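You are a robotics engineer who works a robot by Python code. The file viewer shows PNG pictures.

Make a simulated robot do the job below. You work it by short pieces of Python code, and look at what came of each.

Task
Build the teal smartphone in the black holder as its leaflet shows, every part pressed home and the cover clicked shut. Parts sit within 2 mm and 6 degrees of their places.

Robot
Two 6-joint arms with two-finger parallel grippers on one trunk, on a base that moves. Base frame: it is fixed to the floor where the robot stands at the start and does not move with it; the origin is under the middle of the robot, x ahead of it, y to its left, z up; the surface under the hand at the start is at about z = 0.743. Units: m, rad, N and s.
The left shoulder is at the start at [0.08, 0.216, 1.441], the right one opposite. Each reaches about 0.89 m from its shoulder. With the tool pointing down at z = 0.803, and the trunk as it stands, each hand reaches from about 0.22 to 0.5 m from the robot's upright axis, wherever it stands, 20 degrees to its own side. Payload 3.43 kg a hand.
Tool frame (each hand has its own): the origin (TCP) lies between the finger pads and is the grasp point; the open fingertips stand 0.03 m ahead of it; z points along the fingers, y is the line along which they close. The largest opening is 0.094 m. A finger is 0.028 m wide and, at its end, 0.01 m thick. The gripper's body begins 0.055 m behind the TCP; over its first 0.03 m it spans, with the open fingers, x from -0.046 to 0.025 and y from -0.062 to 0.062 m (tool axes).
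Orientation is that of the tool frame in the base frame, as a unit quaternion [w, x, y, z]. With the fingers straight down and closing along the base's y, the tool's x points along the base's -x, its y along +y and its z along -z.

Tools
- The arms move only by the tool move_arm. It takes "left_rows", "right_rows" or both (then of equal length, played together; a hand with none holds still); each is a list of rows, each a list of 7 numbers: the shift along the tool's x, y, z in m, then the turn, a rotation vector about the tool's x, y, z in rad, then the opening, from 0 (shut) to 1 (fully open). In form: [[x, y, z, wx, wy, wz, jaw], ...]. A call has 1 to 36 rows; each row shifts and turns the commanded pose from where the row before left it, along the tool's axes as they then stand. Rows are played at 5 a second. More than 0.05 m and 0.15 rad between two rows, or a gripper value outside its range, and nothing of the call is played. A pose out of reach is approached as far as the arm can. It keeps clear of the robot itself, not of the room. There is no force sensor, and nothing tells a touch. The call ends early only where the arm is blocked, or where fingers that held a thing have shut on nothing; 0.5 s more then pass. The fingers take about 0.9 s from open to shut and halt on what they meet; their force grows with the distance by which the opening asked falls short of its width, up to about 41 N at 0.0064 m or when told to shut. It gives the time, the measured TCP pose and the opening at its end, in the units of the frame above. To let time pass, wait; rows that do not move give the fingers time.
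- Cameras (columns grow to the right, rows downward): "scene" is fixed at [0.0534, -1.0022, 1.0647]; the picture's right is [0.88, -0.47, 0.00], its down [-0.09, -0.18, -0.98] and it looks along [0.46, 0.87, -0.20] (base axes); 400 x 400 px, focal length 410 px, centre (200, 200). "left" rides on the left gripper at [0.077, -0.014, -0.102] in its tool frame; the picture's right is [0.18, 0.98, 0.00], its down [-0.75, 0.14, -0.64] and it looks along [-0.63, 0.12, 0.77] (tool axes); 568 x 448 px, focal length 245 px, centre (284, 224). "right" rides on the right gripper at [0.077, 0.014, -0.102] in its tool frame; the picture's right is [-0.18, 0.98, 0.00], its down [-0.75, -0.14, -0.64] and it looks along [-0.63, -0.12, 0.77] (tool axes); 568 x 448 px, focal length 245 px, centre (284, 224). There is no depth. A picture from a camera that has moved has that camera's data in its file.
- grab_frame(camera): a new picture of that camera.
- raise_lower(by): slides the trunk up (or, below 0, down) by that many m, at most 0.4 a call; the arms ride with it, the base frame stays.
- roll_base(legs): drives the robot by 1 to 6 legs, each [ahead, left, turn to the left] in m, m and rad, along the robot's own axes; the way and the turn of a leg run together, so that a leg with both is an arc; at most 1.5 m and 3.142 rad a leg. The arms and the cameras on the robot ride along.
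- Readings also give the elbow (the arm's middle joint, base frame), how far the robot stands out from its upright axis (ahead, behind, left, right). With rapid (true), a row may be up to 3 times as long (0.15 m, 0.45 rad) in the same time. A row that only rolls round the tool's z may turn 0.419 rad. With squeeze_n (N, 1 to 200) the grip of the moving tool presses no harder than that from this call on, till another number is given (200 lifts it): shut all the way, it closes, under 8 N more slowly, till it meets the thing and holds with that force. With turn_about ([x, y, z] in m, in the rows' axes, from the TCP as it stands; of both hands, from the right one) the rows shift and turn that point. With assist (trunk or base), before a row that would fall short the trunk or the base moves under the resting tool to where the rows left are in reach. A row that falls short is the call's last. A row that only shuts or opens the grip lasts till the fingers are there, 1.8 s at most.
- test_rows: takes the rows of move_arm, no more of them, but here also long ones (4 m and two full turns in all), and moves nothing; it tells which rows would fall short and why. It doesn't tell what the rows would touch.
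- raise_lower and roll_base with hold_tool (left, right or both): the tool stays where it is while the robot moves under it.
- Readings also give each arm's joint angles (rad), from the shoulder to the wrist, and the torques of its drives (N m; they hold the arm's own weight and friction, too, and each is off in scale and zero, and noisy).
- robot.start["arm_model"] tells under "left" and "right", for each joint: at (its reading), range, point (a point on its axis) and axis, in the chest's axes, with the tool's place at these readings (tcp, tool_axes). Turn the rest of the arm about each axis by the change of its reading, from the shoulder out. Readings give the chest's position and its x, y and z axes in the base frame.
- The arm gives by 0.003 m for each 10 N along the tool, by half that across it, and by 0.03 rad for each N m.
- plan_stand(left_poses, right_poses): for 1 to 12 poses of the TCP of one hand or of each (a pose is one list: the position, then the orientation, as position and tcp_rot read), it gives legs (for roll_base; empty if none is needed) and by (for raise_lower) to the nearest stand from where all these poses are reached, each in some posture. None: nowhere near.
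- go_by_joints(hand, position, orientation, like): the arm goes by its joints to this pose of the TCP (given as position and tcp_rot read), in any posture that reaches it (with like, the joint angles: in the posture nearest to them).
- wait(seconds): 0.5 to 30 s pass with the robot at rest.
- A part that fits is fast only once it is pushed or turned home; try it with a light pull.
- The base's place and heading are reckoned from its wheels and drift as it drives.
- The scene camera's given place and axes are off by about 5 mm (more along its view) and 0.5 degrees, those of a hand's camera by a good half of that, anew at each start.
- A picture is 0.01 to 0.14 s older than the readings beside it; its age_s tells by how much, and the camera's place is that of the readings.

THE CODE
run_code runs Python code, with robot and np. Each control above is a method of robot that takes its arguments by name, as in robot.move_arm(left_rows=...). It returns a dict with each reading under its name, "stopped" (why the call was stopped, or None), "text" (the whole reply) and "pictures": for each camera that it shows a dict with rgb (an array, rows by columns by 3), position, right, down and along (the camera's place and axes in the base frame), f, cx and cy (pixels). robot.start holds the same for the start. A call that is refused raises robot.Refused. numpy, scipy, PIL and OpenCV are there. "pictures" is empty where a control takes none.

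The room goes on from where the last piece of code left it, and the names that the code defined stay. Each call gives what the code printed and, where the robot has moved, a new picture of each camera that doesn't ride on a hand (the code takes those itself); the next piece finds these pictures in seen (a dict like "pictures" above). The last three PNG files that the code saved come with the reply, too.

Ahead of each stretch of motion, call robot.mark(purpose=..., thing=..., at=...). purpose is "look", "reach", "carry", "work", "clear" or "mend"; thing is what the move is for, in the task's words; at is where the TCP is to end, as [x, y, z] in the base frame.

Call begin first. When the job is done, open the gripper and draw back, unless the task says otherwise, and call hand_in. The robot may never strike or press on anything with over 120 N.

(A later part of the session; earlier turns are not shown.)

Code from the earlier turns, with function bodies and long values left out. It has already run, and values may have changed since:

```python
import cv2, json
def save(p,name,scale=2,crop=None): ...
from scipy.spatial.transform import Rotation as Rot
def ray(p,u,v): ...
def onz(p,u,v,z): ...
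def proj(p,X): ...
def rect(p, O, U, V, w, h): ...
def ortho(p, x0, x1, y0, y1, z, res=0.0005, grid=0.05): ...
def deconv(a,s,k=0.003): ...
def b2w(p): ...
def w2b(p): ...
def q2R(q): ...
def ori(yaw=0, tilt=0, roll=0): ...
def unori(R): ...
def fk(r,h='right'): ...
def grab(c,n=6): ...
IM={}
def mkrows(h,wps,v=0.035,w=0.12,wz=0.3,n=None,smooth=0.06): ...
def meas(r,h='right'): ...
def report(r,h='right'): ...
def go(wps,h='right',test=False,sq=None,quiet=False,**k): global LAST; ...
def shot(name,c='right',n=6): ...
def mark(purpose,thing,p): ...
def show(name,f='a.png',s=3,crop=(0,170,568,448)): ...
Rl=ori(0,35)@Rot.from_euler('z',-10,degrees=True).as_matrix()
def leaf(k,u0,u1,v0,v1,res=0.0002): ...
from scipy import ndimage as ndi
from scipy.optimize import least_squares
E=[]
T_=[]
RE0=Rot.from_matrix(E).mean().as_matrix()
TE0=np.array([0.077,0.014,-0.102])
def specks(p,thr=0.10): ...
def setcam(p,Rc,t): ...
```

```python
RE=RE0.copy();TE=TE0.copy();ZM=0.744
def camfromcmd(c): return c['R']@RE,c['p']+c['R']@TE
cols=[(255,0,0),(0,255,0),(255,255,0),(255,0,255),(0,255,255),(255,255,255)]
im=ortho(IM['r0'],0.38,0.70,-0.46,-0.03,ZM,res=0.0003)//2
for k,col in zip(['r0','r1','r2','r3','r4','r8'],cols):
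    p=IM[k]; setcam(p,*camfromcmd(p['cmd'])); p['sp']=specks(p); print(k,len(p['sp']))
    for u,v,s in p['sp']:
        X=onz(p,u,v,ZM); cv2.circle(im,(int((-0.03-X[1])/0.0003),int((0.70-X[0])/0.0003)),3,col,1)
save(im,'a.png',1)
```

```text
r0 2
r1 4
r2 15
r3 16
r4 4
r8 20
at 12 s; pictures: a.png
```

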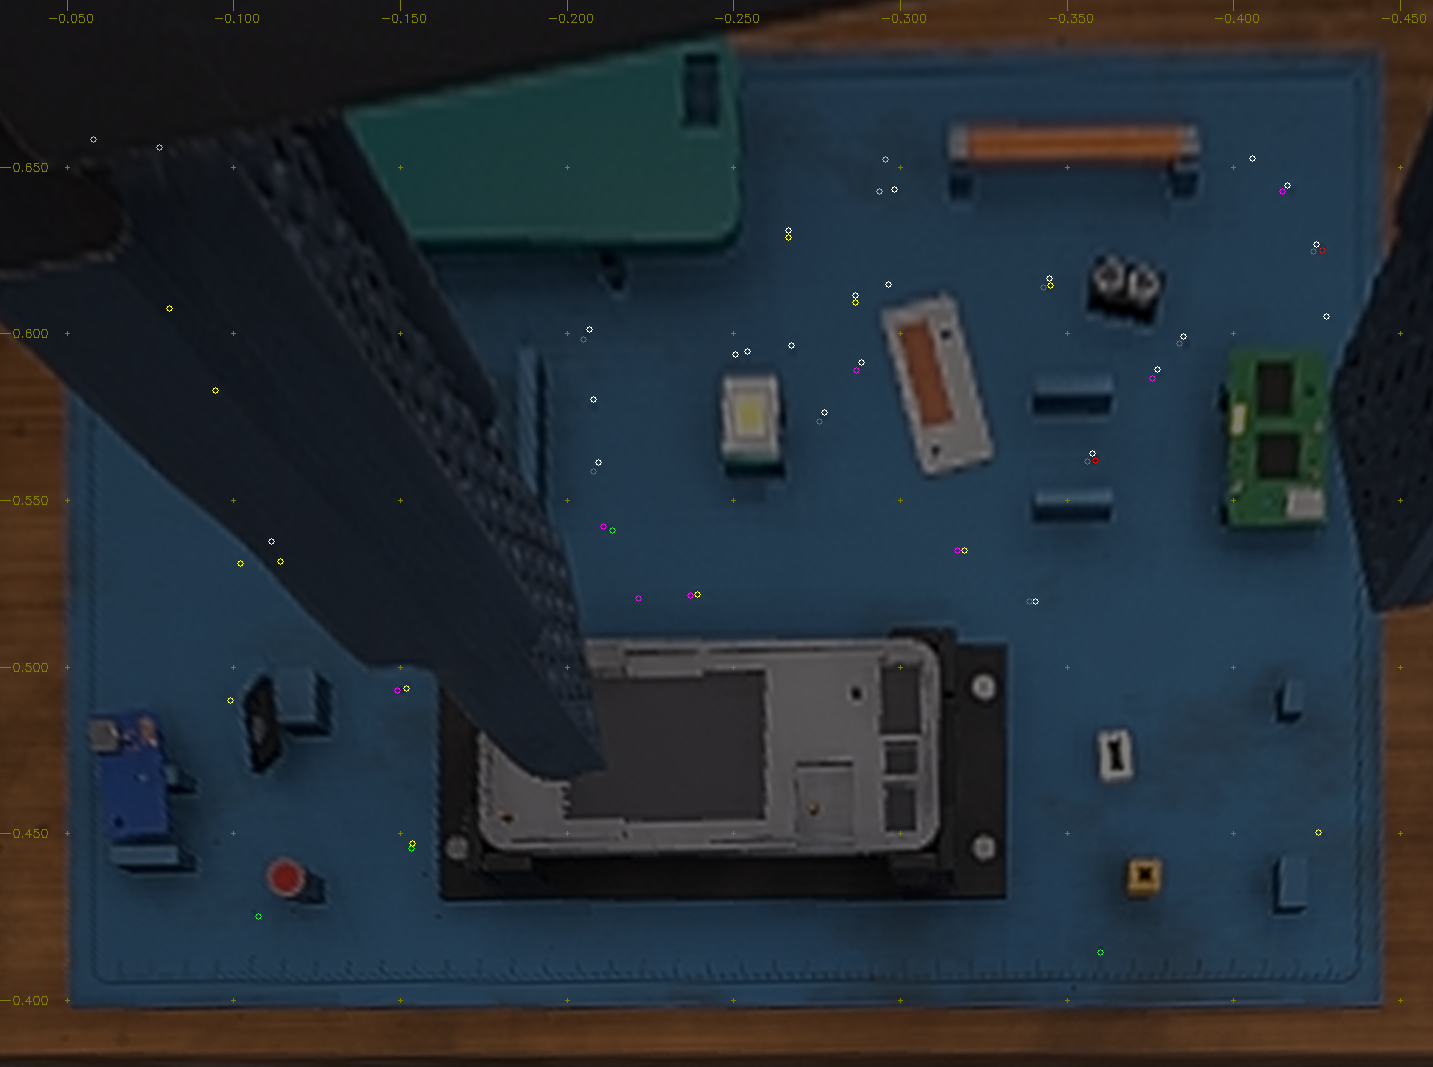

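```python
def tri(obs):
    A=np.zeros((3,3));b=np.zeros(3)
    for p,u,v in obs:
        o,d=ray(p,u,v);d=d/np.linalg.norm(d);M=np.eye(3)-np.outer(d,d);A+=M;b+=M@o
    X=np.linalg.solve(A,b); return X,[(proj(p,X)-[u,v]).round(2) for p,u,v in obs]
def sh(k,x,y,s=3,crop=(0,170)): return (IM[k],568-(crop[0]+x/s),448-(crop[1]+y/s))
print(tri([sh('r2',879,554),sh('r3',1583,670)]),tri([sh('r2',376,507),sh('r3',1004,613)]))
a=[ortho(IM[k],0.42,0.515,-0.34,-0.155,0.765,res=0.000125,grid=0.01) for k in ['r2','r3']]
save(np.vstack(a),'a.png',1)
```

```text
(array([ 0.4709, -0.2953,  0.7621]), [array([ 0.08, -0.74]), array([0.23, 0.86])]) (array([ 0.4812, -0.1894,  0.7612]), [array([ 0.26, -0.61]), array([-0.03,  0.7 ])])
at 12 s; pictures: a.png
```

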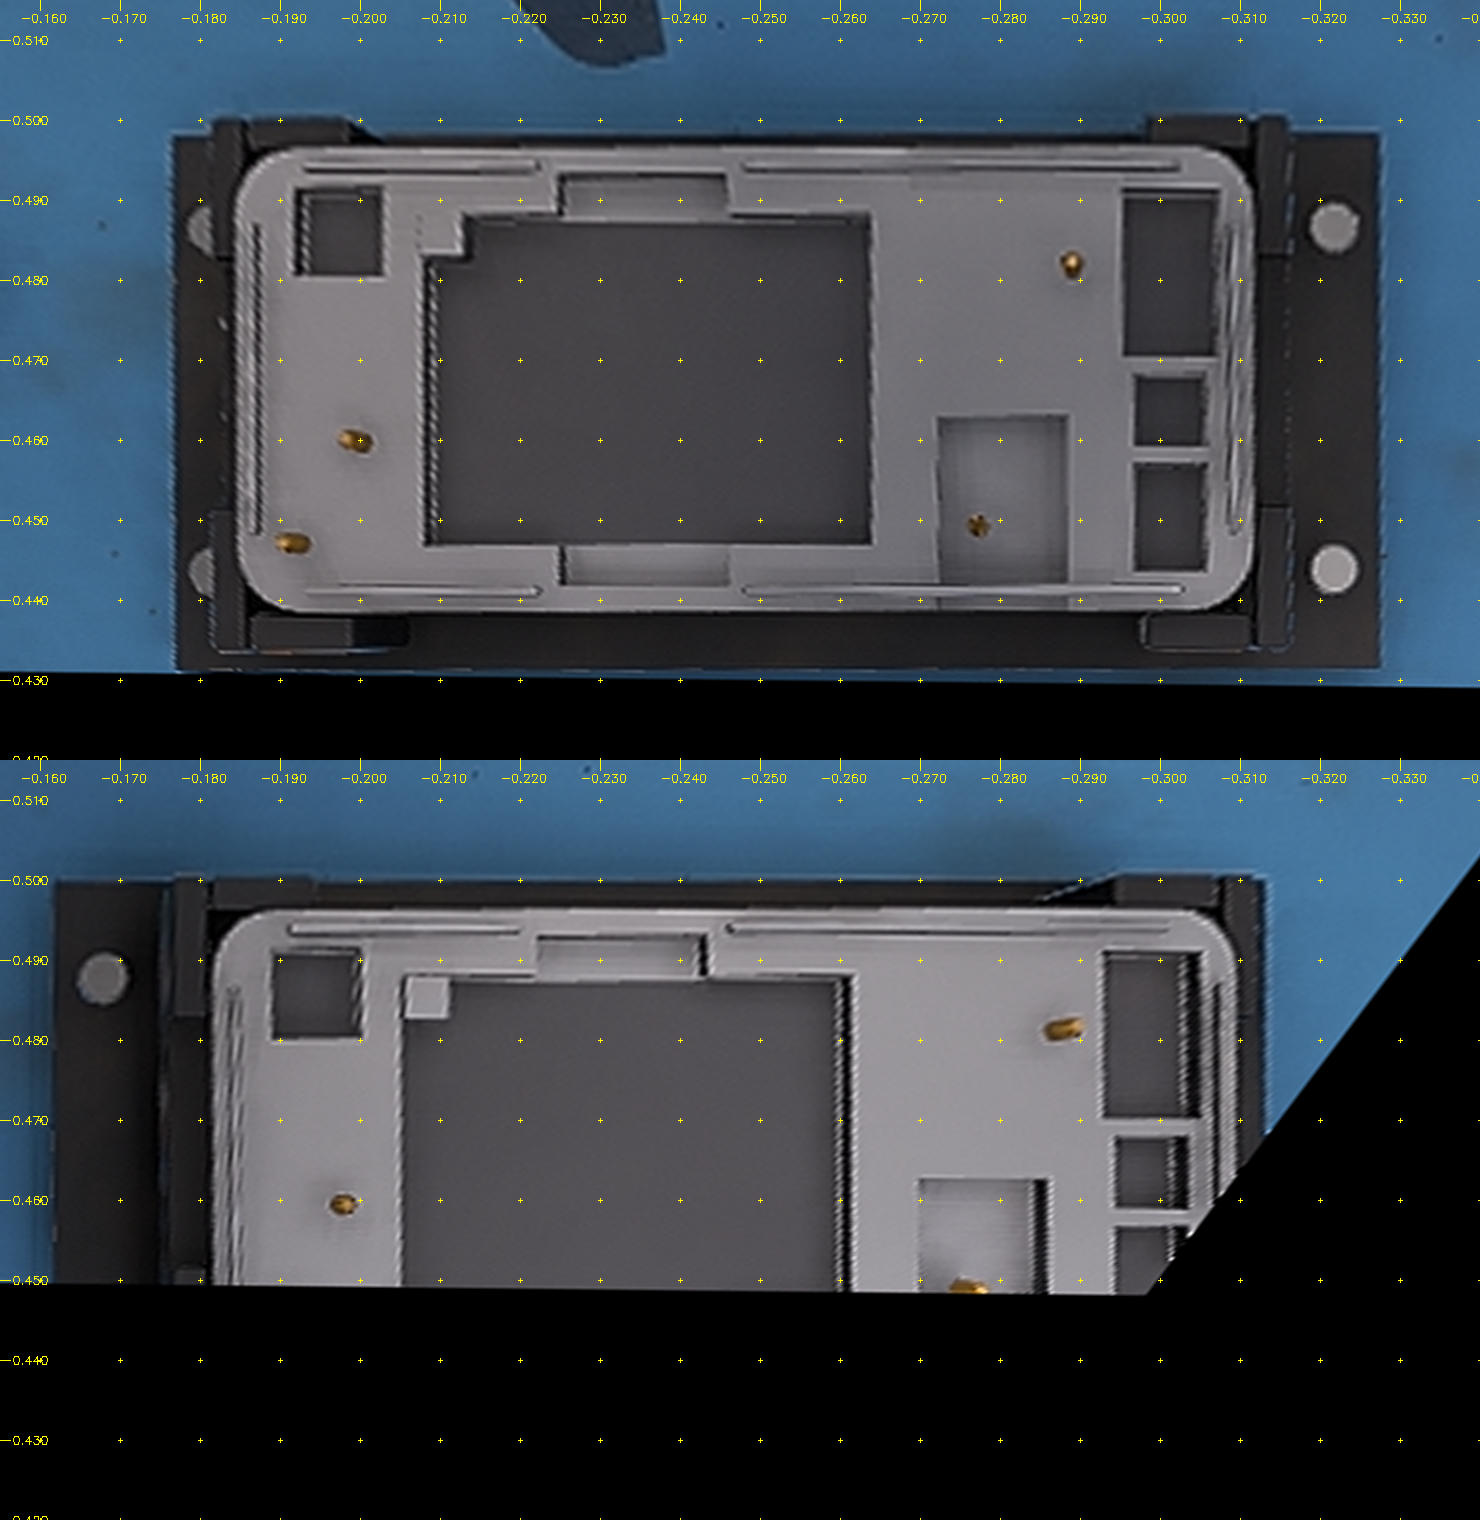

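```python
C2=IM['r2']['position'].copy(); sc=(C2[2]-0.7615)/(C2[2]-0.765)
fx_=lambda x:C2[0]+(x-C2[0])*sc; fy_=lambda y:C2[1]+(y-C2[1])*sc
G=dict(zm=0.7405,zd=0.7615,zp=0.7435,zs=0.744,phi=0.0,phim=0.0,phih=0.0,k1=0.0,fs=0.0)
LINES={}
def addline(name,ax,c,a,b,z,pol,phi='phi',z2=None,out=0,kind='edge',ch='g',grp=None):
    # ax: coordinate index that is constant; pol=+1 brighter toward +axis; out: outward normal sign of solid
    if c is not None: G[name]=c
    LINES[name]=dict(c=name.split('#')[0],ax=ax,a=min(a,b),b=max(a,b),z=z,pol=pol,phi=phi,z2=z2,out=out,kind=kind,ch=ch,grp=grp or name.split('_')[0])
def pocket(n,x0,x1,yL,yR,m=0.0015):
    x0,x1,yL,yR=fx_(x0),fx_(x1),fy_(yL),fy_(yR)
    addline(n+'_x0',0,x0,yR+m,yL-m,'zd',-1);addline(n+'_x1',0,x1,yR+m,yL-m,'zd',1)
    addline(n+'_yL',1,yL,x0+m,x1-m,'zd',1);addline(n+'_yR',1,yR,x0+m,x1-m,'zd',-1)
pocket('bat',0.4470,0.4886,-0.2079,-0.2638);LINES['bat_x1']['b']=-0.248;LINES['bat_yL']['b']=0.481
pocket('cam',0.4705,0.4914,-0.2953,-0.3074);pocket('fc',0.4592,0.4686,-0.2967,-0.3062);pocket('ear',0.4437,0.4572,-0.2967,-0.3062);pocket('mot',0.4805,0.4915,-0.1918,-0.2029)
pocket('sim',0.443,0.463,-0.2720,-0.2886);del LINES['sim_x0'],G['sim_x0']
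addline('deck_x0',0,fx_(0.4388),-0.27,-0.195,'zd',1,out=-1);addline('deck_x1',0,fx_(0.4967),-0.30,-0.195,'zd',-1,out=1)
addline('deck_yL',1,fy_(-0.1843),0.449,0.487,'zd',-1,out=1);addline('deck_yR',1,fy_(-0.3118),0.449,0.487,'zd',1,out=-1)
def r2at(x,y,z): return C2+(np.array([x,y,0.765])-C2)*(C2[2]-z)/(C2[2]-0.765)
a=r2at(0.4985,-0.1766,0.7435);b=r2at(0.4313,-0.3274,0.7435);print(a,b)
addline('pl_x1',0,a[0],-0.285,-0.20,'zp',1,'phih','zm',1,ch='b');addline('pl_x0',0,b[0],b[1]+0.003,a[1]-0.003,'zp',-1,'phih','zm',-1,ch='b')
addline('pl_yL',1,a[1],b[0]+0.003,a[0]-0.003,'zp',1,'phih','zm',1,ch='b');addline('pl_yR',1,b[1],b[0]+0.003,a[0]-0.003,'zp',-1,'phih','zm',-1,ch='b')
addline('pl_x1#2',0,None,-0.330,-0.322,'zp',1,'phih','zm',1,ch='b');addline('pl_x1#3',0,None,-0.172,-0.164,'zp',1,'phih','zm',1,ch='b')
m1=onz(*sh('r8',900,302),0.7405);m2=onz(*sh('r8',1147,560),0.7405);m3=onz(*sh('r3',330,730),0.7405);m4=onz(*sh('r1',700,431),0.7405);print(m1,m2,m3,m4)
addline('mat_x1',0,m1[0],-0.425,-0.07,'zm',0,'phim',kind='ridge',ch='b');addline('mat_x0',0,m4[0],-0.425,-0.07,'zm',0,'phim',kind='ridge',ch='b')
addline('mat_yR',1,m2[1],0.42,0.665,'zm',0,'phim',kind='ridge',ch='b');addline('mat_yL',1,m3[1],0.42,0.665,'zm',0,'phim',kind='ridge',ch='b')
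PC=np.array([0.468,-0.247,0])
def rz(a): c,s=np.cos(a),np.sin(a); return np.array([[c,-s,0],[s,c,0],[0,0,1]])
def lineAB(L,g,zn):
    A=np.zeros(3);B=np.zeros(3);A[L['ax']]=B[L['ax']]=g[L['c']];A[1-L['ax']]=L['a'];B[1-L['ax']]=L['b'];A[2]=B[2]=g[zn]
    R=rz(g[L['phi']]); return PC+R@(A-PC),PC+R@(B-PC)
def toolcam(): return dict(position=TE,right=RE[:,0],down=RE[:,1],along=RE[:,2],f=244.9,cx=284.,cy=224.)
def boxpts(x0,x1,y0,y1,z0,z1): return np.array([[x,y,z] for x in(x0,x1) for y in(y0,y1) for z in(z0,z1)])
def fillbox(m,p,pts):
    if ((pts-p['position'])@p['along']).min()<0.01: return
    cv2.fillConvexPoly(m,cv2.convexHull(proj(p,pts).astype(np.int32)),1)
def gmask(p):
    j=p['read']['right_opening'];m=np.zeros((448,568),np.uint8);tc=toolcam()
    for s in(1,-1):
        fillbox(m,tc,boxpts(-.016,.016,s*(j/2-.003),s*(j/2+.013),-.05,.032));fillbox(m,tc,boxpts(-.018,.018,s*(j/2-.003),s*(j/2+.02),-.06,.012))
        fillbox(m,tc,boxpts(-.02,.02,s*(j/2-.003),s*(j/2+.025),-.06,-.04))
    fillbox(m,tc,boxpts(-.046,.027,-.065,.065,-.085,-.053));m[280:]=1
    if p.get('held') is not None: fillbox(m,tc,boxpts(*p['held']))
    m=cv2.dilate(m,np.ones((7,7),np.uint8));m[:3]=1;m[:,:3]=1;m[:,-3:]=1
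    return m>0
def chan(p,ch):
    key='ch_'+ch
    if key not in p:
        a=p['rgb'].astype(float)
        v={'g':lambda:a.mean(2),'b':lambda:(a[...,1]+a[...,2])/2,'r':lambda:a[...,0],'B':lambda:a[...,2],'G':lambda:a[...,1],'rb':lambda:a[...,0]-a[...,2],'gb':lambda:a[...,1]-a[...,2],'gr':lambda:a[...,1]-a[...,0]}[ch]()
        p[key]=ndi.spline_filter(v,3).astype(np.float32)
    return p[key]
def samp(p,ch,uv): return ndi.map_coordinates(chan(p,ch),[uv[...,1]-0.5,uv[...,0]-0.5],order=3,prefilter=False,mode='nearest')
def hitbox(C,X,lo,hi):
    d=C-X; t0=(np.array(lo)-X)/d;t1=(np.array(hi)-X)/d
    a=np.minimum(t0,t1).max(-1);b=np.maximum(t0,t1).min(-1); return (a<b)&(b>0)
def search(p,uv,nrm,rng,ch,kind='edge',thr=8):
    s=np.arange(-rng,rng+0.01,0.1); q=uv[:,None]+s[None,:,None]*nrm[:,None]; n_=nrm[:,None]
    if kind=='edge': g=samp(p,ch,q+0.6*n_)-samp(p,ch,q-0.6*n_)
    else:
        a,b=samp(p,ch,q+1.3*n_),samp(p,ch,q-1.3*n_); g=(a+b)/2-samp(p,ch,q); g=g*(np.abs(samp(p,ch,q+2.5*n_)-samp(p,ch,q-2.5*n_))<8)*(samp(p,'rb',q+2*n_)<-45); thr=4
    i=g.argmax(1); gm=g.max(1); ok=(i>0)&(i<len(s)-1)&(gm>thr)
    return uv+s[i][:,None]*nrm,ok,gm
def findlines(p,rng):
    m=gmask(p);C=p['position'];obs=[]
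    for name,L in LINES.items():
        if L['grp'] in p.get('off',()) or name in p.get('off',()): continue
        zn=L['z']; rel=(C[L['ax']]-G[L['c']])
        if L['out'] and rel*L['out']>0:
            if L['z2'] is None: continue
            zn=L['z2']
        if not L['out'] and L['kind']=='edge' and 0.004<-rel*L['pol']<0.06: continue  # thin visible wall: ambiguous
        A,B=lineAB(L,G,zn); X=A+np.linspace(0,1,int(np.clip(np.linalg.norm(B-A)/0.0008,4,120)))[:,None]*(B-A)
        X=X[(X-C)@p['along']>0.05]
        if zn in('zp','zm') and len(X): X=X[~hitbox(C,X,[0.433,-0.318,G['zp']+0.004],[0.503,-0.177,G['zd']+0.002])]
        if not len(X): continue
        uv=proj(p,X); ok=(uv[:,0]>4)&(uv[:,0]<564)&(uv[:,1]>4)&(uv[:,1]<444); X=X[ok];uv=uv[ok]
        ok=~m[uv[:,1].astype(int),uv[:,0].astype(int)];X=X[ok];uv=uv[ok]
        if len(X)<3: continue
        t=proj(p,X+(B-A)*1e-3)-uv;t/=np.linalg.norm(t,axis=1)[:,None];nrm=np.c_[-t[:,1],t[:,0]]
        e=np.zeros(3);e[L['ax']]=1e-4*(L['pol'] or 1); nrm*=np.sign(((proj(p,X+e)-uv)*nrm).sum(1))[:,None]
        q,ok,gm=search(p,uv,nrm,rng,L['ch'],L['kind'])
        if ok.sum()>=3: obs.append((name,zn,q[ok]))
    p['lobs']=obs
def undist(q,g):
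    n=(q-[284,224])/(244.9*(1+g['fs'])); return n*(1+g['k1']*(n**2).sum(-1,keepdims=True))
PTS=[]  # specks on the mat
def viewres(p,Rc,C,g,pts,detail=False):
    out=[]
    for name,zn,q in p['lobs']:
        A,B=lineAB(LINES[name],g,zn);a=A-C;b=B-A
        n=np.array([a[1]*b[2]-a[2]*b[1],a[2]*b[0]-a[0]*b[2],a[0]*b[1]-a[1]*b[0]])@Rc
        d=244.9*(undist(q,g)@n[:2]+n[2])/np.hypot(n[0],n[1])
        if detail: out.append((name,len(d),round(float(np.median(d)),2))); continue
        s=p.get('rs',0.3); d=np.sign(d)*s*np.sqrt(np.log1p((d/s)**2))
        out.append(d/0.15*np.sqrt(min(1,(1+len(q)/25)/len(q))))
    if len(p.get('pidx',[])):
        X=(np.c_[pts[p['pidx']],np.full(len(p['pidx']),g['zm'])]-C)@Rc
        d=(244.9*(X[:,:2]/X[:,2:]-undist(p['puv'],g))).ravel()
        if detail: out.append(('specks',len(d)//2,round(float(np.sqrt((d**2).mean())),2)))
        else:
            s=1.5*p.get('rs',0.3); out.append(np.sign(d)*s*np.sqrt(np.log1p((d/s)**2))/0.2)
    return out if detail else (np.concatenate(out) if out else np.zeros(0))
def getspecks(p):
    s=specks(p,0.06);m=gmask(p); s=s[~m[s[:,1].astype(int),s[:,0].astype(int)]]
    X=np.array([onz(p,u,v,G['zm']) for u,v,_ in s]).reshape(-1,3)
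    ok=(X[:,0]>0.414)&(X[:,0]<0.675)&(X[:,1]<-0.06)&(X[:,1]>-0.435)
    p['sp']=s[ok]
def cluster(keys,tol):
    global PTS
    al=[(k,s[:2],onz(IM[k],s[0],s[1],G['zm'])[:2],s[2]) for k in keys for s in IM[k]['sp']]
    al.sort(key=lambda a:-a[3]); cl=[]
    for a in al:
        d=[np.linalg.norm(c[0]-a[2]) for c in cl]
        if d and min(d)<tol:
            c=cl[int(np.argmin(d))]
            if a[0] not in [b[0] for b in c[1]]: c[1].append(a); c[0]=np.mean([b[2] for b in c[1]],0)
        else: cl.append([a[2],[a]])
    cl=[c for c in cl if len(c[1])>1]; PTS=np.array([c[0] for c in cl])
    for k in keys:
        o=[(i,b[1]) for i,c in enumerate(cl) for b in c[1] if b[0]==k]
        IM[k]['pidx']=np.array([a for a,b in o],int);IM[k]['puv']=np.array([b for a,b in o])
def rv(v): return cv2.Rodrigues(np.asarray(v,float))[0]
def lg(R): return cv2.Rodrigues(np.ascontiguousarray(R))[0].ravel() if np.trace(R)<2.99 else np.array([R[2,1]-R[1,2],R[0,2]-R[2,0],R[1,0]-R[0,1]])/2
def camR(p): return np.c_[p['right'],p['down'],p['along']]
def toolof(Rc,C,re=None,te=None):
    re=RE if re is None else re; te=TE if te is None else te
    R=Rc@re.T; return C-R@te,R
def priorres(p,Rc,C,re,te):
    t,R=toolof(Rc,C,re,te);w=p.get('pw',1.0)
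    return w*np.r_[(t-p['cmd']['p'])/0.0004,lg(R@p['cmd']['R'].T)/0.002]
def BA(keys,fix=('k1','fs'),it=6):
    global RE,TE,PTS
    gn=[n for n in G if n not in fix]; ng=len(gn)
    for _ in range(it):
        npt=len(PTS)*2; N=6+ng+npt+6*len(keys); H=np.zeros((N,N));b=np.zeros(N);cost=0
        for vi,k in enumerate(keys):
            p=IM[k];Rc=camR(p);C=p['position']
            used={'zm','k1','fs'}|{x for name,zn,q in p['lobs'] for x in(LINES[name]['c'],zn,LINES[name]['phi'])}
            gi=[i for i,n in enumerate(gn) if n in used]
            def f(x,dp=(0,0)):
                g=dict(G)
                for a,i in enumerate(gi): g[gn[i]]+=x[12+a]
                R_=rv(x[:3])@Rc;C_=C+x[3:6]
                return np.r_[priorres(p,R_,C_,rv(x[6:9])@RE,TE+x[9:12]),viewres(p,R_,C_,g,PTS+dp)]
            n=12+len(gi);z=np.zeros(n);r0=f(z);J=np.array([(f(np.eye(n)[i]*1e-7)-r0)/1e-7 for i in range(n)]).T
            m=len(p['pidx']);Jp=np.zeros((len(r0),2*m))
            for a,dp in enumerate([(1e-7,0),(0,1e-7)]):
                d=(f(z,dp)-r0)/1e-7
                for i in range(m): o=len(r0)-2*m+2*i; Jp[o:o+2,2*i+a]=d[o:o+2]
            J=np.c_[J,Jp]; idx=np.r_[6+ng+npt+6*vi+np.arange(6),np.arange(6),6+np.array(gi,int),(6+ng+2*p['pidx'][:,None]+np.arange(2)).ravel()].astype(int)
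            H[np.ix_(idx,idx)]+=J.T@J;b[idx]+=J.T@r0;cost+=r0@r0
        w=np.r_[[1/0.005]*3,[1/0.003]*3]; H[:6,:6]+=np.diag(w**2); b[:6]+=w**2*np.r_[lg(RE@RE0.T),TE-TE0]
        H[np.diag_indices(N)]+=1e3
        dx=-np.linalg.solve(H,b)
        RE=rv(dx[:3])@RE;TE=TE+dx[3:6]
        for i,n in enumerate(gn): G[n]+=dx[6+i]
        PTS=PTS+dx[6+ng:6+ng+npt].reshape(-1,2)
        for vi,k in enumerate(keys):
            x=dx[6+ng+npt+6*vi:][:6];p=IM[k];setcam(p,rv(x[:3])@camR(p),p['position']+x[3:])
    sd=np.sqrt(np.diag(np.linalg.inv(H)))
    print('cost',round(cost,1),'TE',TE*1e3,'+-',sd[3:6]*1e3,'dRE',np.degrees(lg(RE@RE0.T)),'+-',np.degrees(sd[:3]),len(PTS))
def vinfo(k,detail=False):
    p=IM[k];t,R=toolof(camR(p),p['position']);print(k,'vis-cmd mm',((t-p['cmd']['p'])*1e3).round(2),'deg',np.degrees(lg(R@p['cmd']['R'].T)).round(2),viewres(p,camR(p),p['position'],G,PTS,True) if detail else '')
KEYS=['r0','r1','r2','r3','r4','r8']
for k in KEYS: getspecks(IM[k])
for rng,tol,rs in[(4,0.003,1.5),(2.5,0.002,0.7),(1.5,0.0012,0.3)]:
    for k in KEYS: IM[k]['rs']=rs; findlines(IM[k],rng)
    cluster(KEYS,tol);BA(KEYS)
for k in KEYS: vinfo(k,True)
print({k:round(v*1e3,2) for k,v in G.items()})
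```

```text
[ 0.5067 -0.1616  0.7435] [ 0.4306 -0.3324  0.7435]
[ 0.6817 -0.3809  0.7405] [ 0.6079 -0.4394  0.7405] [ 0.4651 -0.0547  0.7405] [ 0.4066 -0.2736  0.7405]
cost 1397.2 TE [  78.5404   14.1105 -103.2988] +- [1.2153 2.5096 1.2944] dRE [ 0.026   0.1478 -0.3057] +- [0.0663 0.072  0.0898] 16
cost 442.4 TE [  77.894    14.0295 -103.8538] +- [1.2148 2.5006 1.2948] dRE [-0.0427  0.1768 -0.3019] +- [0.0664 0.0719 0.0898] 17
cost 239.2 TE [  77.6548   14.7619 -103.9603] +- [1.2195 2.4993 1.3004] dRE [-0.0398  0.1697 -0.3083] +- [0.0676 0.0737 0.0901] 17
r0 vis-cmd mm [-0.03 -0.25  0.14] deg [ 0.   -0.06  0.01] [('bat_x0', 52, -0.41), ('bat_x1', 17, -0.11), ('bat_yR', 49, -0.01), ('cam_x0', 11, -0.01), ('cam_x1', 11, -0.51), ('cam_yR', 22, -0.21), ('fc_x0', 8, 0.14), ('fc_x1', 8, 0.21), ('fc_yR', 8, 0.08), ('ear_x0', 8, 0.0), ('ear_x1', 8, 0.31), ('ear_yR', 12, -0.17), ('sim_x1', 17, 0.08), ('sim_yR', 20, -0.06), ('deck_x1', 89, -0.01), ('pl_x0', 120, -0.01), ('pl_yL', 34, -0.09), ('pl_yR', 87, 0.08), ('pl_x1#2', 10, -0.01), ('mat_x0', 103, 0.0), ('mat_yR', 19, -0.04), ('mat_yL', 46, -0.0), ('specks', 2, 0.15)]
r1 vis-cmd mm [ 0.35 -0.04  0.5 ] deg [-0.03  0.01  0.04] [('bat_x0', 9, -0.01), ('bat_x1', 17, 0.11), ('bat_yR', 49, -0.01), ('cam_x0', 11, -0.09), ('cam_x1', 11, 0.2), ('cam_yR', 21, -0.09), ('fc_x0', 8, -0.15), ('fc_x1', 8, -0.17), ('fc_yR', 8, 0.1), ('ear_x0', 8, -0.04), ('ear_x1', 8, 0.23), ('ear_yR', 13, 0.1), ('sim_x1', 17, -0.0), ('sim_yR', 21, 0.01), ('deck_x1', 78, -0.08), ('pl_x0', 65, 0.0), ('pl_yL', 11, -0.09), ('pl_yR', 87, -0.0), ('pl_x1#2', 10, 0.03), ('mat_x0', 100, -0.01), ('mat_yR', 17, -0.12), ('mat_yL', 27, 0.06), ('specks', 1, 0.18)]
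r2 vis-cmd mm [-0.1   0.29 -0.04] deg [ 0.11  0.13 -0.02] [('bat_x0', 67, 0.01), ('bat_yL', 40, -0.01), ('bat_yR', 48, -0.01), ('cam_x0', 11, -0.09), ('cam_yL', 22, -0.0), ('fc_x0', 8, 0.01), ('fc_yL', 7, 0.08), ('ear_x0', 8, 0.0), ('ear_yL', 12, -0.02), ('mot_x0', 10, 0.02), ('mot_yL', 10, 0.06), ('mot_yR', 10, -0.01), ('sim_yR', 21, 0.1), ('deck_x1', 120, 0.01), ('deck_yL', 47, 0.0), ('deck_yR', 47, -0.11), ('pl_x0', 55, -0.01), ('pl_yL', 87, 0.01), ('pl_yR', 87, -0.0), ('pl_x1#2', 10, -0.0), ('mat_yR', 72, 0.0), ('mat_yL', 30, 0.01), ('specks', 9, 0.11)]
r3 vis-cmd mm [-0.06  0.45 -0.27] deg [ 0.07 -0.01 -0.05] [('bat_yL', 39, -0.0), ('bat_yR', 47, 0.0), ('cam_x0', 11, 0.1), ('cam_yL', 21, 0.02), ('cam_yR', 21, 0.13), ('fc_x0', 8, -0.0), ('fc_yL', 7, -0.09), ('fc_yR', 7, -0.08), ('ear_x1', 7, -0.13), ('ear_yL', 9, 0.0), ('mot_x0', 10, 0.01), ('mot_yL', 10, -0.05), ('sim_yL', 15, -0.05), ('sim_yR', 15, -0.08), ('deck_x1', 120, 0.0), ('deck_yR', 28, 0.11), ('pl_yL', 67, 0.03), ('pl_x1#3', 10, 0.0), ('mat_yR', 28, -0.04), ('mat_yL', 40, -0.04), ('specks', 12, 0.11)]
r4 vis-cmd mm [-0.05 -0.37 -0.07] deg [-0.1   0.02  0.  ] [('mat_x1', 61, 0.0), ('mat_yL', 16, -0.01), ('specks', 1, 0.04)]
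r8 vis-cmd mm [-0.09 -0.07 -0.26] deg [-0.06 -0.06  0.03] [('mat_x1', 41, -0.01), ('mat_yR', 53, 0.0), ('specks', 12, 0.07)]
{'zm': np.float64(742.47), 'zd': np.float64(763.3), 'zp': np.float64(745.98), 'zs': np.float64(744.0), 'phi': np.float64(6.56), 'phim': np.float64(6.01), 'phih': np.float64(6.05), 'k1': 0.0, 'fs': 0.0, 'bat_x0': np.float64(445.48), 'bat_x1': np.float64(487.9), 'bat_yL': np.float64(-204.67), 'bat_yR': np.float64(-262.02), 'cam_x0': np.float64(469.42), 'cam_x1': np.float64(490.36), 'cam_yL': np.float64(-294.12), 'cam_yR': np.float64(-306.46), 'fc_x0': np.float64(457.91), 'fc_x1': np.float64(467.31), 'fc_yL': np.float64(-295.62), 'fc_yR': np.float64(-305.05), 'ear_x0': np.float64(441.92), 'ear_x1': np.float64(455.81), 'ear_yL': np.float64(-295.62), 'ear_yR': np.float64(-304.85), 'mot_x0': np.float64(479.88), 'mot_x1': np.float64(492.68), 'mot_yL': np.float64(-188.22), 'mot_yR': np.float64(-199.59), 'sim_x1': np.float64(461.9), 'sim_yL': np.float64(-270.59), 'sim_yR': np.float64(-287.08), 'deck_x0': np.float64(438.84), 'deck_x1': np.float64(496.25), 'deck_yL': np.float64(-180.72), 'deck_yR': np.float64(-310.92), 'pl_x1': np.float64(504.51), 'pl_x0': np.float64(428.9), 'pl_yL': np.float64(-160.56), 'pl_yR': np.float64(-331.06), 'mat_x1': np.float64(678.3), 'mat_x0': np.float64(404.36), 'mat_yR': np.float64(-437.6), 'mat_yL': np.float64(-53.97)}
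at 12 s; pictures: none, as the robot has not moved
```

```python
def zoom(k,X,hw=22,s=12):
    p=IM[k] if isinstance(k,str) else k; u,v=proj(p,X); u=int(u);v=int(v)
    a=np.pad(p['rgb'],((hw*4,hw*4),(hw*4,hw*4),(0,0)))[v+3*hw:v+5*hw,u+3*hw:u+5*hw]
    if p['cam']!='scene': a=a[::-1,::-1]
    return cv2.resize(a,None,fx=s,fy=s,interpolation=cv2.INTER_LANCZOS4)
X=[0.612,-0.367,0.746]
a=[zoom(k,X) for k in['r8','r3','s3']]
b=[ortho(IM[k],0.5955,0.6285,-0.3835,-0.3505,0.748,res=0.0000625,grid=0.005) for k in['r8','r3']]+[leaf('r5',0.125,0.125+0.0396,0.058,0.058+0.0396,0.000075)[:528,:528]]
b=[cv2.resize(x,(528,528)) for x in b]
save(np.vstack([np.hstack(a),np.hstack(b)]),'a.png',1)
tc=dict(toolcam(),rgb=IM['r7']['rgb'],cam='right')
def zoomov(p,X,polys,hw=30,s=12,gain=1):
    im=np.clip(zoom(p,X,hw,s)*float(gain),0,255).astype(np.uint8).copy();u,v=proj(p,X).astype(int)
    for P_,col in polys:
        q=(np.array([u+hw,v+hw])-proj(p,np.array(P_)))*s-0.5
        if p['cam']=='scene': q=2*hw*s-1-q
        cv2.polylines(im,[(q*16).astype(np.int32)],True,col,1,cv2.LINE_AA,4)
    return im
def rectp(x0,x1,y0,y1,z): return np.array([[x0,y0,z],[x1,y0,z],[x1,y1,z],[x0,y1,z]])
save(np.hstack([zoomov(tc,[0,s*0.05,0.025],[(rectp(-.014,.014,s*.047,s*.057,.03),(255,0,0))],gain=1.4) for s in(1,-1)]),'b.png',1)
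```

```text
at 12 s; pictures: a.png, b.png
```

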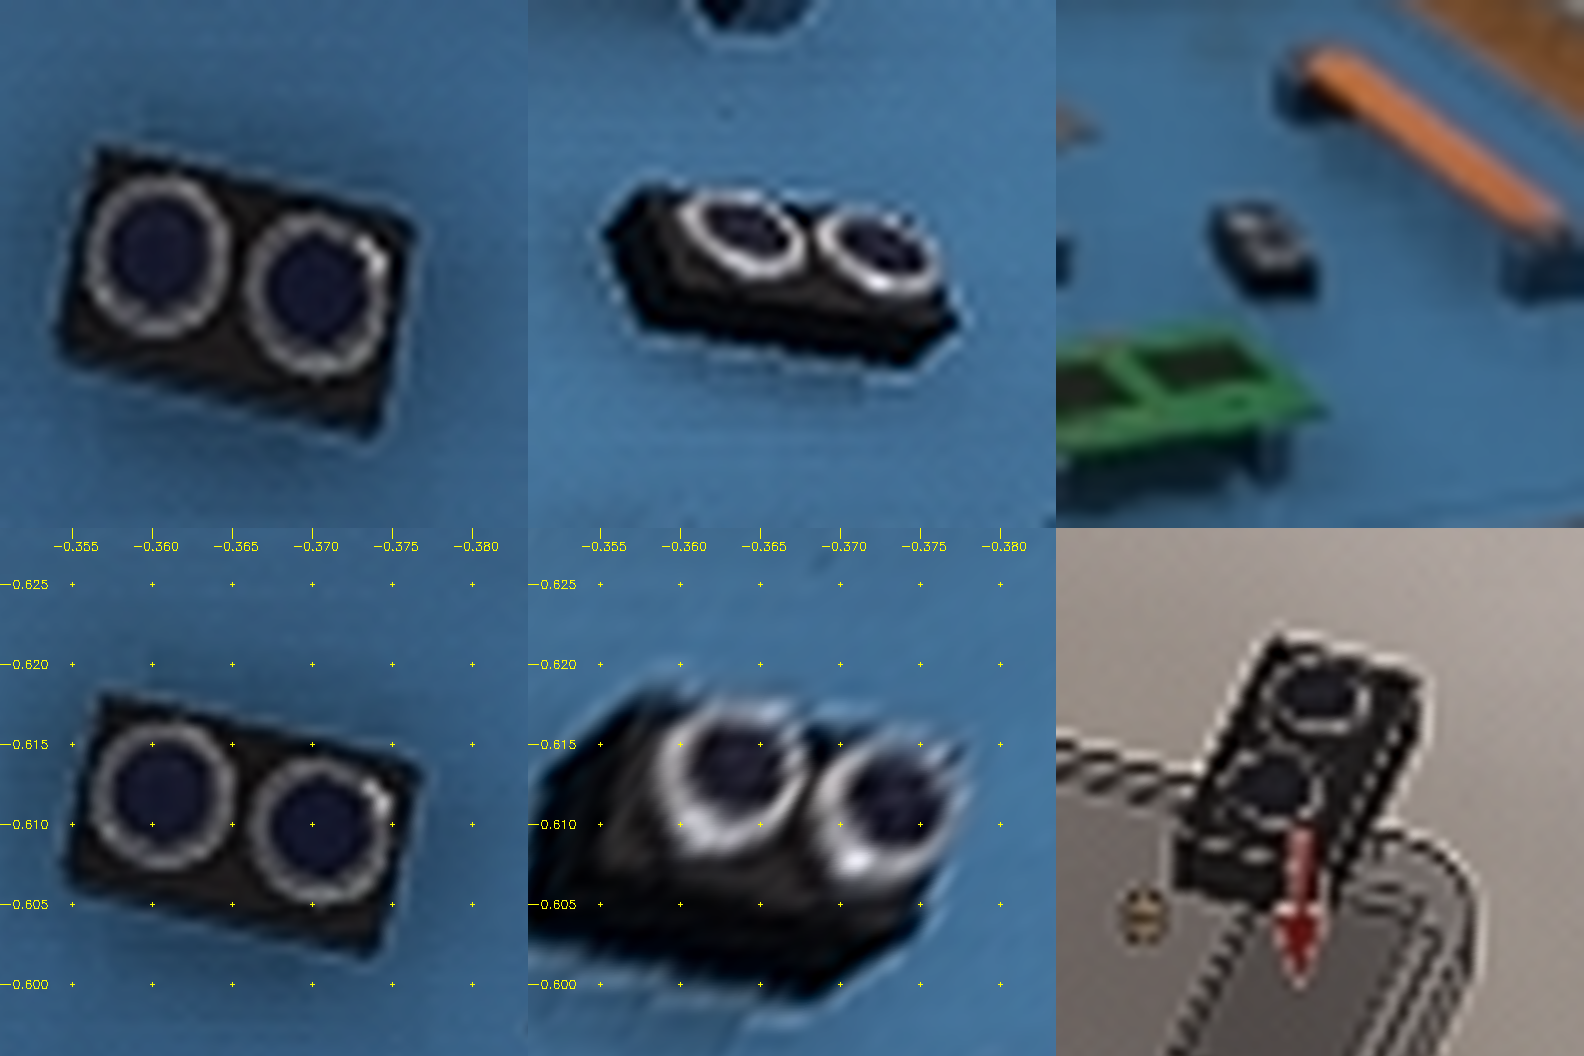

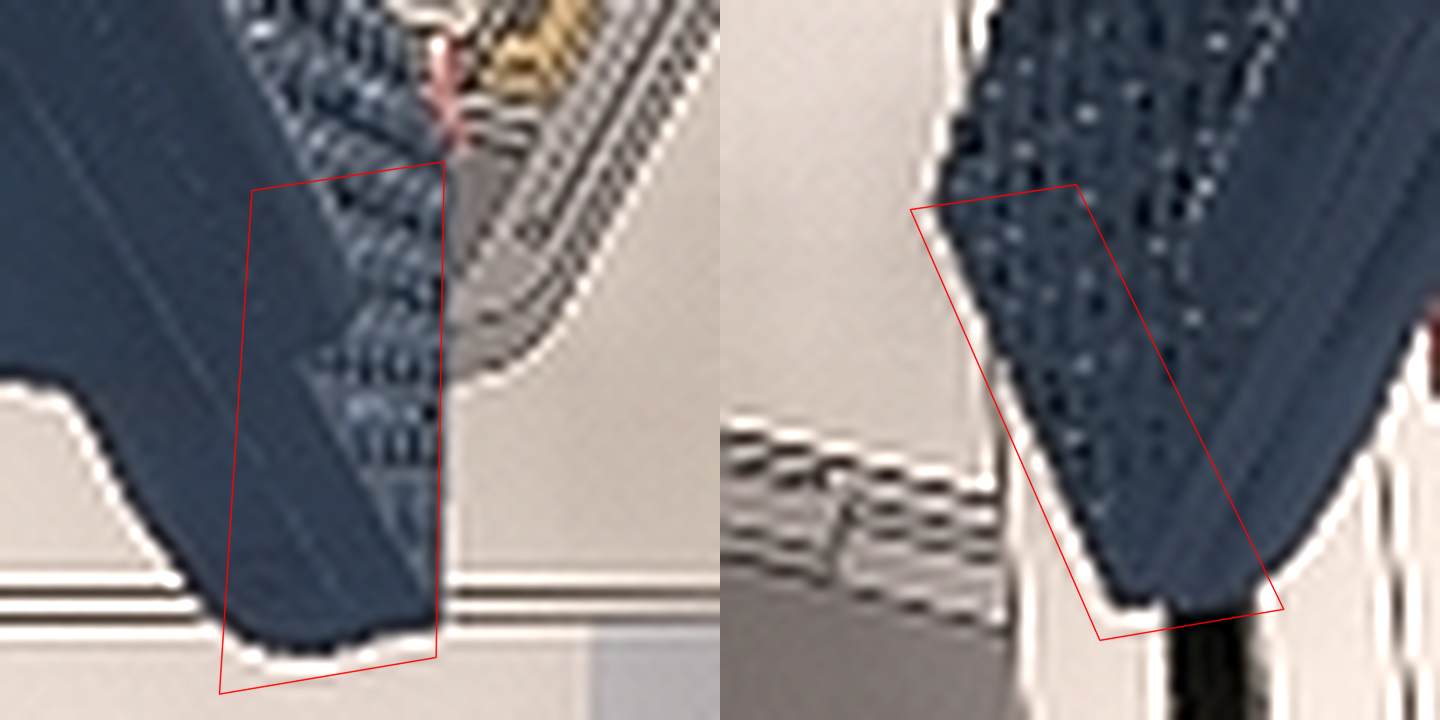

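```python
def poseR(m): return Rot.from_euler('ZYX',[m['yaw'],m.get('ry',0),m.get('rx',0)],degrees=True).as_matrix()
def loc2w(m,X): return np.array([m['x'],m['y'],m['z']])*1e-3+(np.asarray(X,float)*1e-3)@poseR(m).T
def boxedges(m,C,ch='b',pol=1,mode='sil',mg=1.0,skip=()):
    # part frame: origin bottom centre; mm. pol=+1: brighter outside. returns curves (points, outward dirs, ch, pol)
    Cl=poseR(m).T@(C*1e3-[m['x'],m['y'],m['z']]); out=[]
    for nm,ax,s in[('x1',0,1),('x0',0,-1),('yL',1,1),('yR',1,-1)]:
        if nm in skip: continue
        h=[m['L']/2,m['W']/2]; z=m['H']
        if Cl[ax]*s>h[ax]:
            if mode=='sil': z=0
            elif mode=='away': continue
        X=np.zeros((24,3));X[:,ax]=s*h[ax];X[:,1-ax]=np.linspace(-h[1-ax]+mg,h[1-ax]-mg,24);X[:,2]=z
        N=np.zeros((24,3));N[:,ax]=s
        out.append((nm,X,N,ch,pol))
    return out
def circ(nm,x,y,z,r,ch,pol,a0=0,a1=360,n=24):
    a=np.radians(np.linspace(a0,a1,n,endpoint=False));N=np.c_[np.cos(a),np.sin(a),0*a]
    return [(nm,np.array([x,y,z])+r*N,N,ch,pol)]
def seg(nm,A,B,N,ch,pol,n=20): return [(nm,np.linspace(np.array(A,float),np.array(B,float),n),np.tile(np.array(N,float),(n,1)),ch,pol)]
def curveuv(p,m,X,N):
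    uv=proj(p,loc2w(m,X)); t=np.gradient(uv,axis=0);t/=np.linalg.norm(t,axis=1)[:,None];n=np.c_[-t[:,1],t[:,0]]
    n*=np.sign(((proj(p,loc2w(m,X+0.1*N))-uv)*n).sum(1))[:,None]; return uv,n
def fingerhid(p,X):
    if p['cam']!='right': return np.zeros(len(X),bool)
    t,R=toolof(camR(p),p['position']);Xt=(X-t)@R;j=p.get('jvis',p['read']['right_opening']);h=np.zeros(len(X),bool)
    for s in(1,-1):
        for b in[boxpts(-.0145,.0145,s*(j/2-.0008),s*(j/2+.011),-.06,.0308),boxpts(-.017,.017,s*(j/2+.001),s*(j/2+.018),-.06,.011)]:
            h|=hitbox(TE,Xt,b.min(0),b.max(0))
    return h|hitbox(TE,Xt,[-.046,-.075,-.085],[.027,.075,-.05])
def fit(views,m,model,free,rngs=(3,1.5,1.2),pri={},verbose=True,thr=8):
    m=dict(m);m0=dict(m);views=[IM[k] if isinstance(k,str) else k for k in views]
    for rng in rngs:
        obs=[]
        for p in views:
            o={}
            for nm,X,N,ch,pol in model(m,p['position']):
                uv,n=curveuv(p,m,X,N); q,ok,gm=search(p,uv,n*pol,rng,ch,thr=thr)
                ok&=~fingerhid(p,loc2w(m,X))&(uv[:,0]>3)&(uv[:,0]<565)&(uv[:,1]>3)&(uv[:,1]<445)
                if ok.sum()>2: o[nm]=(q,n,ok)
            obs.append(o)
        def f(x,det=False):
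            mm=dict(m,**dict(zip(free,x)));r=[];D=[]
            for p,o in zip(views,obs):
                D.append([])
                for nm,X,N,ch,pol in model(mm,p['position']):
                    if nm in o:
                        q,n,ok=o[nm];d=((q-proj(p,loc2w(mm,X)))*n).sum(1)[ok];r.append(d);D[-1].append('%s:%d:%.2f'%(nm,ok.sum(),np.median(d)))
            if det: return D
            return np.concatenate(r+[[(mm[k]-m0[k])/pri.get(k,30)*0.5 for k in free]])
        s=least_squares(f,[m[k] for k in free],loss='soft_l1',f_scale=0.1*rng,x_scale=1.0); D=f(s.x,True); m.update({k:float(v) for k,v in zip(free,s.x)})
    if verbose:
        print({k:round(float(v),2) for k,v in m.items()})
        for d in D: print('   ',' '.join(d))
    return m
def ov(k,m,model,hw=26,s=10,gain=1,extra=[]):
    p=IM[k] if isinstance(k,str) else k;X0=loc2w(m,[0,0,0]); im=zoomov(p,X0,extra,hw,s,gain);u,v=proj(p,X0).astype(int)
    for nm,X,N,ch,pol in model(m,p['position']):
        for q in (np.array([u+hw,v+hw])-proj(p,loc2w(m,X)))*s-0.5:
            if p['cam']=='scene': q=2*hw*s-1-q
            cv2.circle(im,(int(round(q[0])),int(round(q[1]))),1,(255,0,0),-1)
    return im
def m_cam(m,C): return boxedges(m,C)+circ('l1',m['d'],0,m['hl'],m['r'],'r',1)+circ('l2',-m['d'],0,m['hl'],m['r'],'r',1)
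M={}
M['cam']=fit(['r8','r3'],dict(x=610,y=-365.7,z=G['zm']*1e3,yaw=77,L=20,W=11.5,H=3.7,d=5,hl=5.5,r=3.2),m_cam,['x','y','yaw','L','W','H','d','hl','r'],rngs=(4,3,2,1.2))
m=M['cam']
mark('reach','twin camera',[m['x']/1e3,m['y']/1e3,0.774])
go([([m['x']/1e3,m['y']/1e3,0.80],ori(m['yaw']-90),0.03),([m['x']/1e3,m['y']/1e3,0.785],None,0.028)]); shot('r9')
save(np.hstack([ov(k,m,m_cam) for k in['r8','r3']]),'b.png',1); show('r9')
```

```text
{'x': 610.37, 'y': -365.69, 'z': 742.47, 'yaw': 77.31, 'L': 20.44, 'W': 11.49, 'H': 5.71, 'd': 5.01, 'hl': 7.85, 'r': 3.17}
    x1:24:0.26 x0:24:-0.01 yL:24:0.23 yR:24:0.03 l1:24:0.11 l2:24:0.10
    x1:24:-0.53 x0:22:-0.00 yL:24:-0.38 yR:23:-0.13 l1:24:-0.17 l2:24:-0.25
t 14.0 stopped: None cmd [ 0.6104 -0.3657  0.785 ] [-12.7  -0.    0. ] | fk-cmd mm [ 0.9 -1.   1.2] read-cmd [ 1.7 -0.3  0.5] drot [-0.11  0.    0.15] open 0.0281 tq [-0.01, 17.96, 0.09, 8.59, 0.01, -0.1, -0.04]
at 14 s; pictures: scene, b.png, a.png
```

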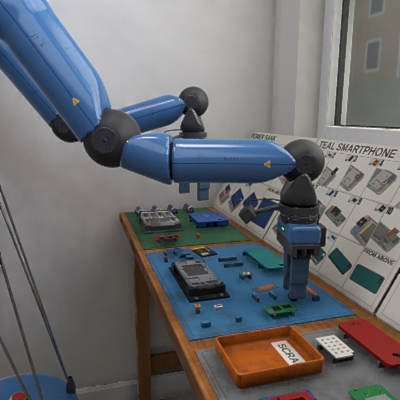

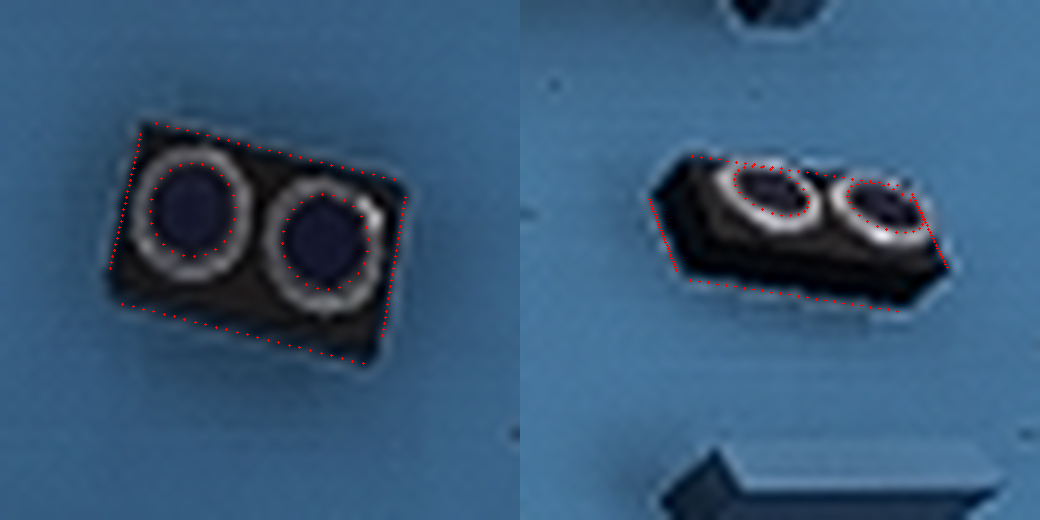

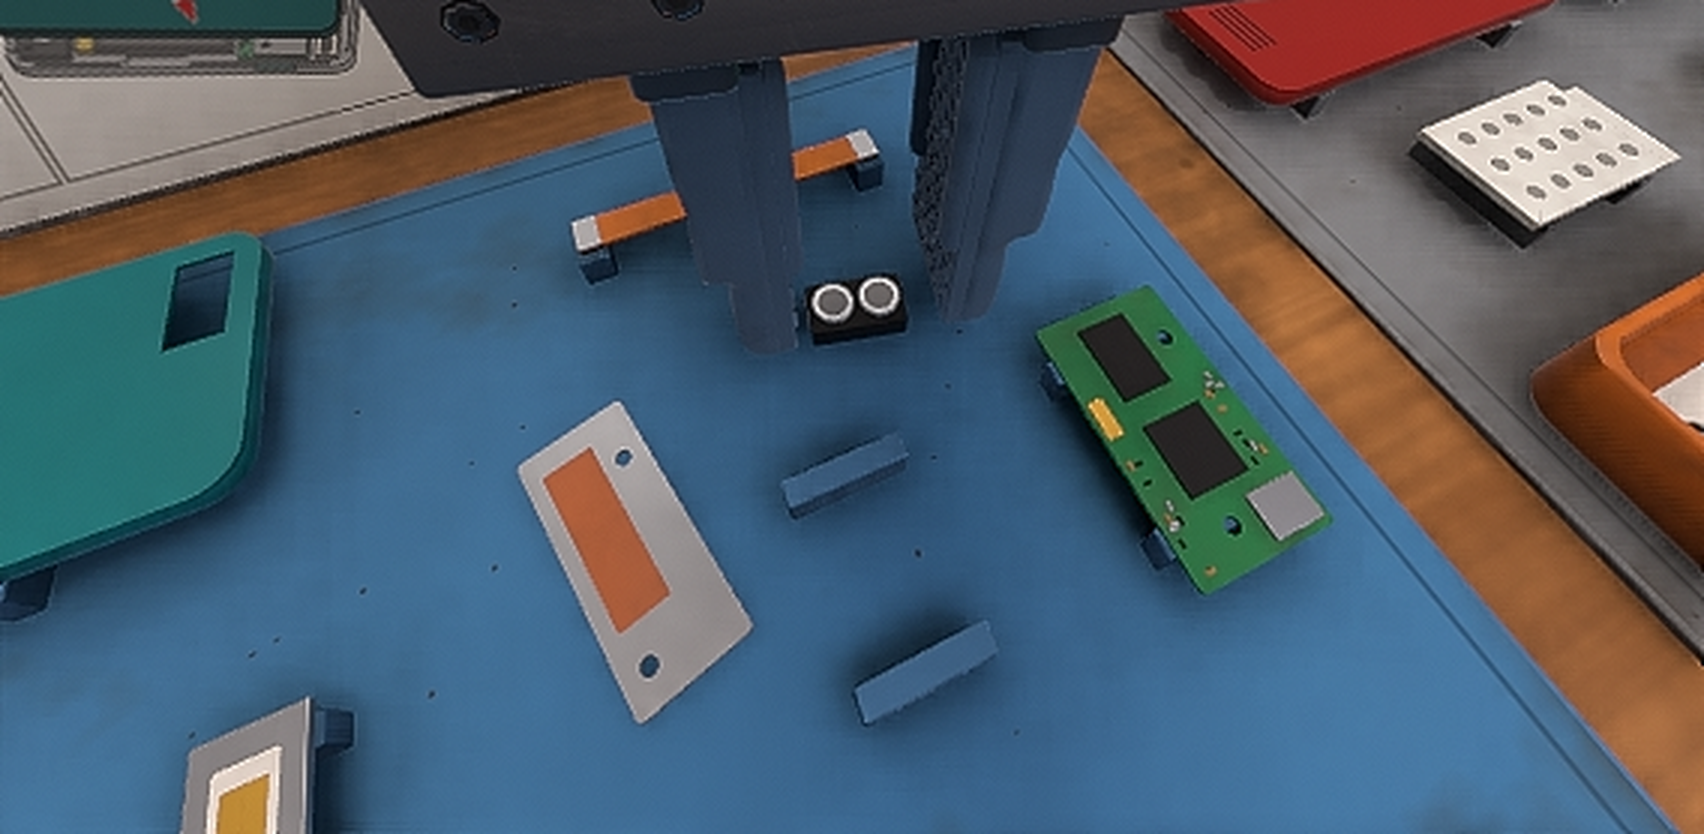

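```python
def matchspecks(p,tol):
    idx=[];uv=[]
    for s in p['sp']:
        X=onz(p,s[0],s[1],G['zm'])[:2];d=np.linalg.norm(PTS-X,axis=1)
        if d.min()<tol: idx.append(d.argmin());uv.append(s[:2])
    p['pidx']=np.array(idx,int);p['puv']=np.array(uv)
OFF=set()
def locate(k,held=None,detail=False,off=None,stages=((3,0.002,1.2),(2,0.0012,0.6),(1.2,0.0008,0.3))):
    p=IM[k]; setcam(p,*camfromcmd(p['cmd']))
    if held is not None: p['held']=held
    if off is not None or 'off' not in p: p['off']=set(OFF)|set(off or ())
    getspecks(p)
    for rng,tol,rs in stages:
        p['rs']=rs;findlines(p,rng);matchspecks(p,tol);Rc=camR(p);C=p['position']
        def f(x):
            R_=rv(x[:3]*1e-3)@Rc;C_=C+x[3:]*1e-3
            return np.r_[priorres(p,R_,C_,RE,TE),viewres(p,R_,C_,G,PTS)]
        s=least_squares(f,np.zeros(6),method='lm');setcam(p,rv(s.x[:3]*1e-3)@Rc,C+s.x[3:]*1e-3)
    vinfo(k,detail)
def reBA(**kw):
    for k in KEYS: IM[k]['rs']=0.3; findlines(IM[k],1.3)
    cluster(KEYS,0.001);BA(KEYS,**kw)
locate('r9',detail=True); KEYS.append('r9'); reBA(); reBA()
for k in KEYS: vinfo(k)
print(G['zm'],G['zd'])
def tview(k):
    p=IM[k]; return dict(toolcam(),rgb=p['rgb'],cam='tool',read=p['read'])
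# finger pad edges in the tool frame, from pictures with a light background
def m_fing(m,C):
    o=[]
    for s in(1,-1):
        y=s*m['j']/2
        o+=seg('tip%d'%s,[-10,y,0],[10,y,0],[0,-s,0],'r',1)
        o+=seg('back%d'%s,[-m['w'],y,-2],[-m['w'],y,-14],[-1,0,0],'r',1)
        o+=seg('front%d'%s,[m['w'],y+s*0.7,0],[m['w'],y+s*2.5,0],[1,0,0],'r',1,6)
    return o
bgm=np.max([IM[k]['rgb'] for k in['r5','r6','r7']],0)
tv=dict(tview('r7'),rgb=bgm)
mf=fit([tv],dict(x=0,y=0,z=29,yaw=0,j=93.8,w=13),m_fing,['x','y','z','w'],thr=40)
mf2=fit([tv],dict(x=0,y=0,z=29,yaw=0,j=93.8,w=13),m_fing,['x','y','z','w','yaw'],thr=40)
a=ov(tv,mf,m_fing,hw=100,s=7,gain=1.3)[450:950]; b=ov(tview('r9'),dict(mf,j=28.1),m_fing,hw=50,s=14,gain=1.6)[300:1000]
save(np.vstack([a,b]),'a.png',1)
M['cam']=fit(['r8','r3','r9'],dict(M['cam'],z=G['zm']*1e3),m_cam,['x','y','yaw','L','W','H','d','hl','r'])
```

```text
r9 vis-cmd mm [ 1.22 -0.17  0.33] deg [-0.1   0.06  0.03] [('mat_x1', 23, 0.12), ('mat_yR', 61, 0.01), ('specks', 6, 0.1)]
cost 244.7 TE [  77.2226   17.5799 -103.9921] +- [0.8027 1.1107 1.2553] dRE [-0.0207  0.1744 -0.3064] +- [0.062  0.0685 0.0878] 23
cost 254.4 TE [  77.2512   17.6273 -103.9099] +- [0.8025 1.1108 1.2559] dRE [-0.0193  0.1686 -0.3049] +- [0.0619 0.0682 0.0879] 23
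r0 vis-cmd mm [ 0.01 -0.25  0.09] deg [ 0.02 -0.05  0.01] 
r1 vis-cmd mm [ 0.29 -0.02  0.47] deg [-0.01  0.    0.02] 
r2 vis-cmd mm [-0.13  0.29 -0.1 ] deg [ 0.13  0.14 -0.03] 
r3 vis-cmd mm [-0.08  0.48 -0.32] deg [ 0.09 -0.   -0.05] 
r4 vis-cmd mm [-0.05 -0.36 -0.08] deg [-0.09  0.01 -0.01] 
r8 vis-cmd mm [-0.14 -0.09 -0.29] deg [-0.06 -0.08  0.02] 
r9 vis-cmd mm [ 0.13 -0.03  0.23] deg [-0.08  0.04  0.04] 
0.7422966991198464 0.7631570699706761
{'x': -0.38, 'y': 2.19, 'z': 28.44, 'yaw': 0.0, 'j': 93.8, 'w': 13.43}
    tip1:16:-0.06 back1:15:0.19 front1:6:-0.05 tip-1:20:0.03 back-1:20:-0.06 front-1:6:0.05
{'x': -0.4, 'y': 2.2, 'z': 28.42, 'yaw': 0.05, 'j': 93.8, 'w': 13.44}
    tip1:17:-0.01 back1:18:0.02 front1:6:-0.00 tip-1:20:-0.00 back-1:20:-0.01 front-1:6:-0.05
{'x': 610.11, 'y': -364.82, 'z': 742.3, 'yaw': 77.18, 'L': 19.65, 'W': 11.84, 'H': 4.5, 'd': 4.8, 'hl': 6.95, 'r': 3.84}
    x1:17:0.44 x0:6:0.44 yL:23:0.28 yR:23:-0.10 l1:15:0.11 l2:12:-0.31
    x0:21:-0.19 yL:23:-0.31 yR:19:0.29 l1:19:-0.11 l2:16:-0.37
    x1:10:-0.17 yL:23:-0.01 yR:12:0.52 l1:11:0.10 l2:15:-0.00
at 14 s; pictures: a.png
```

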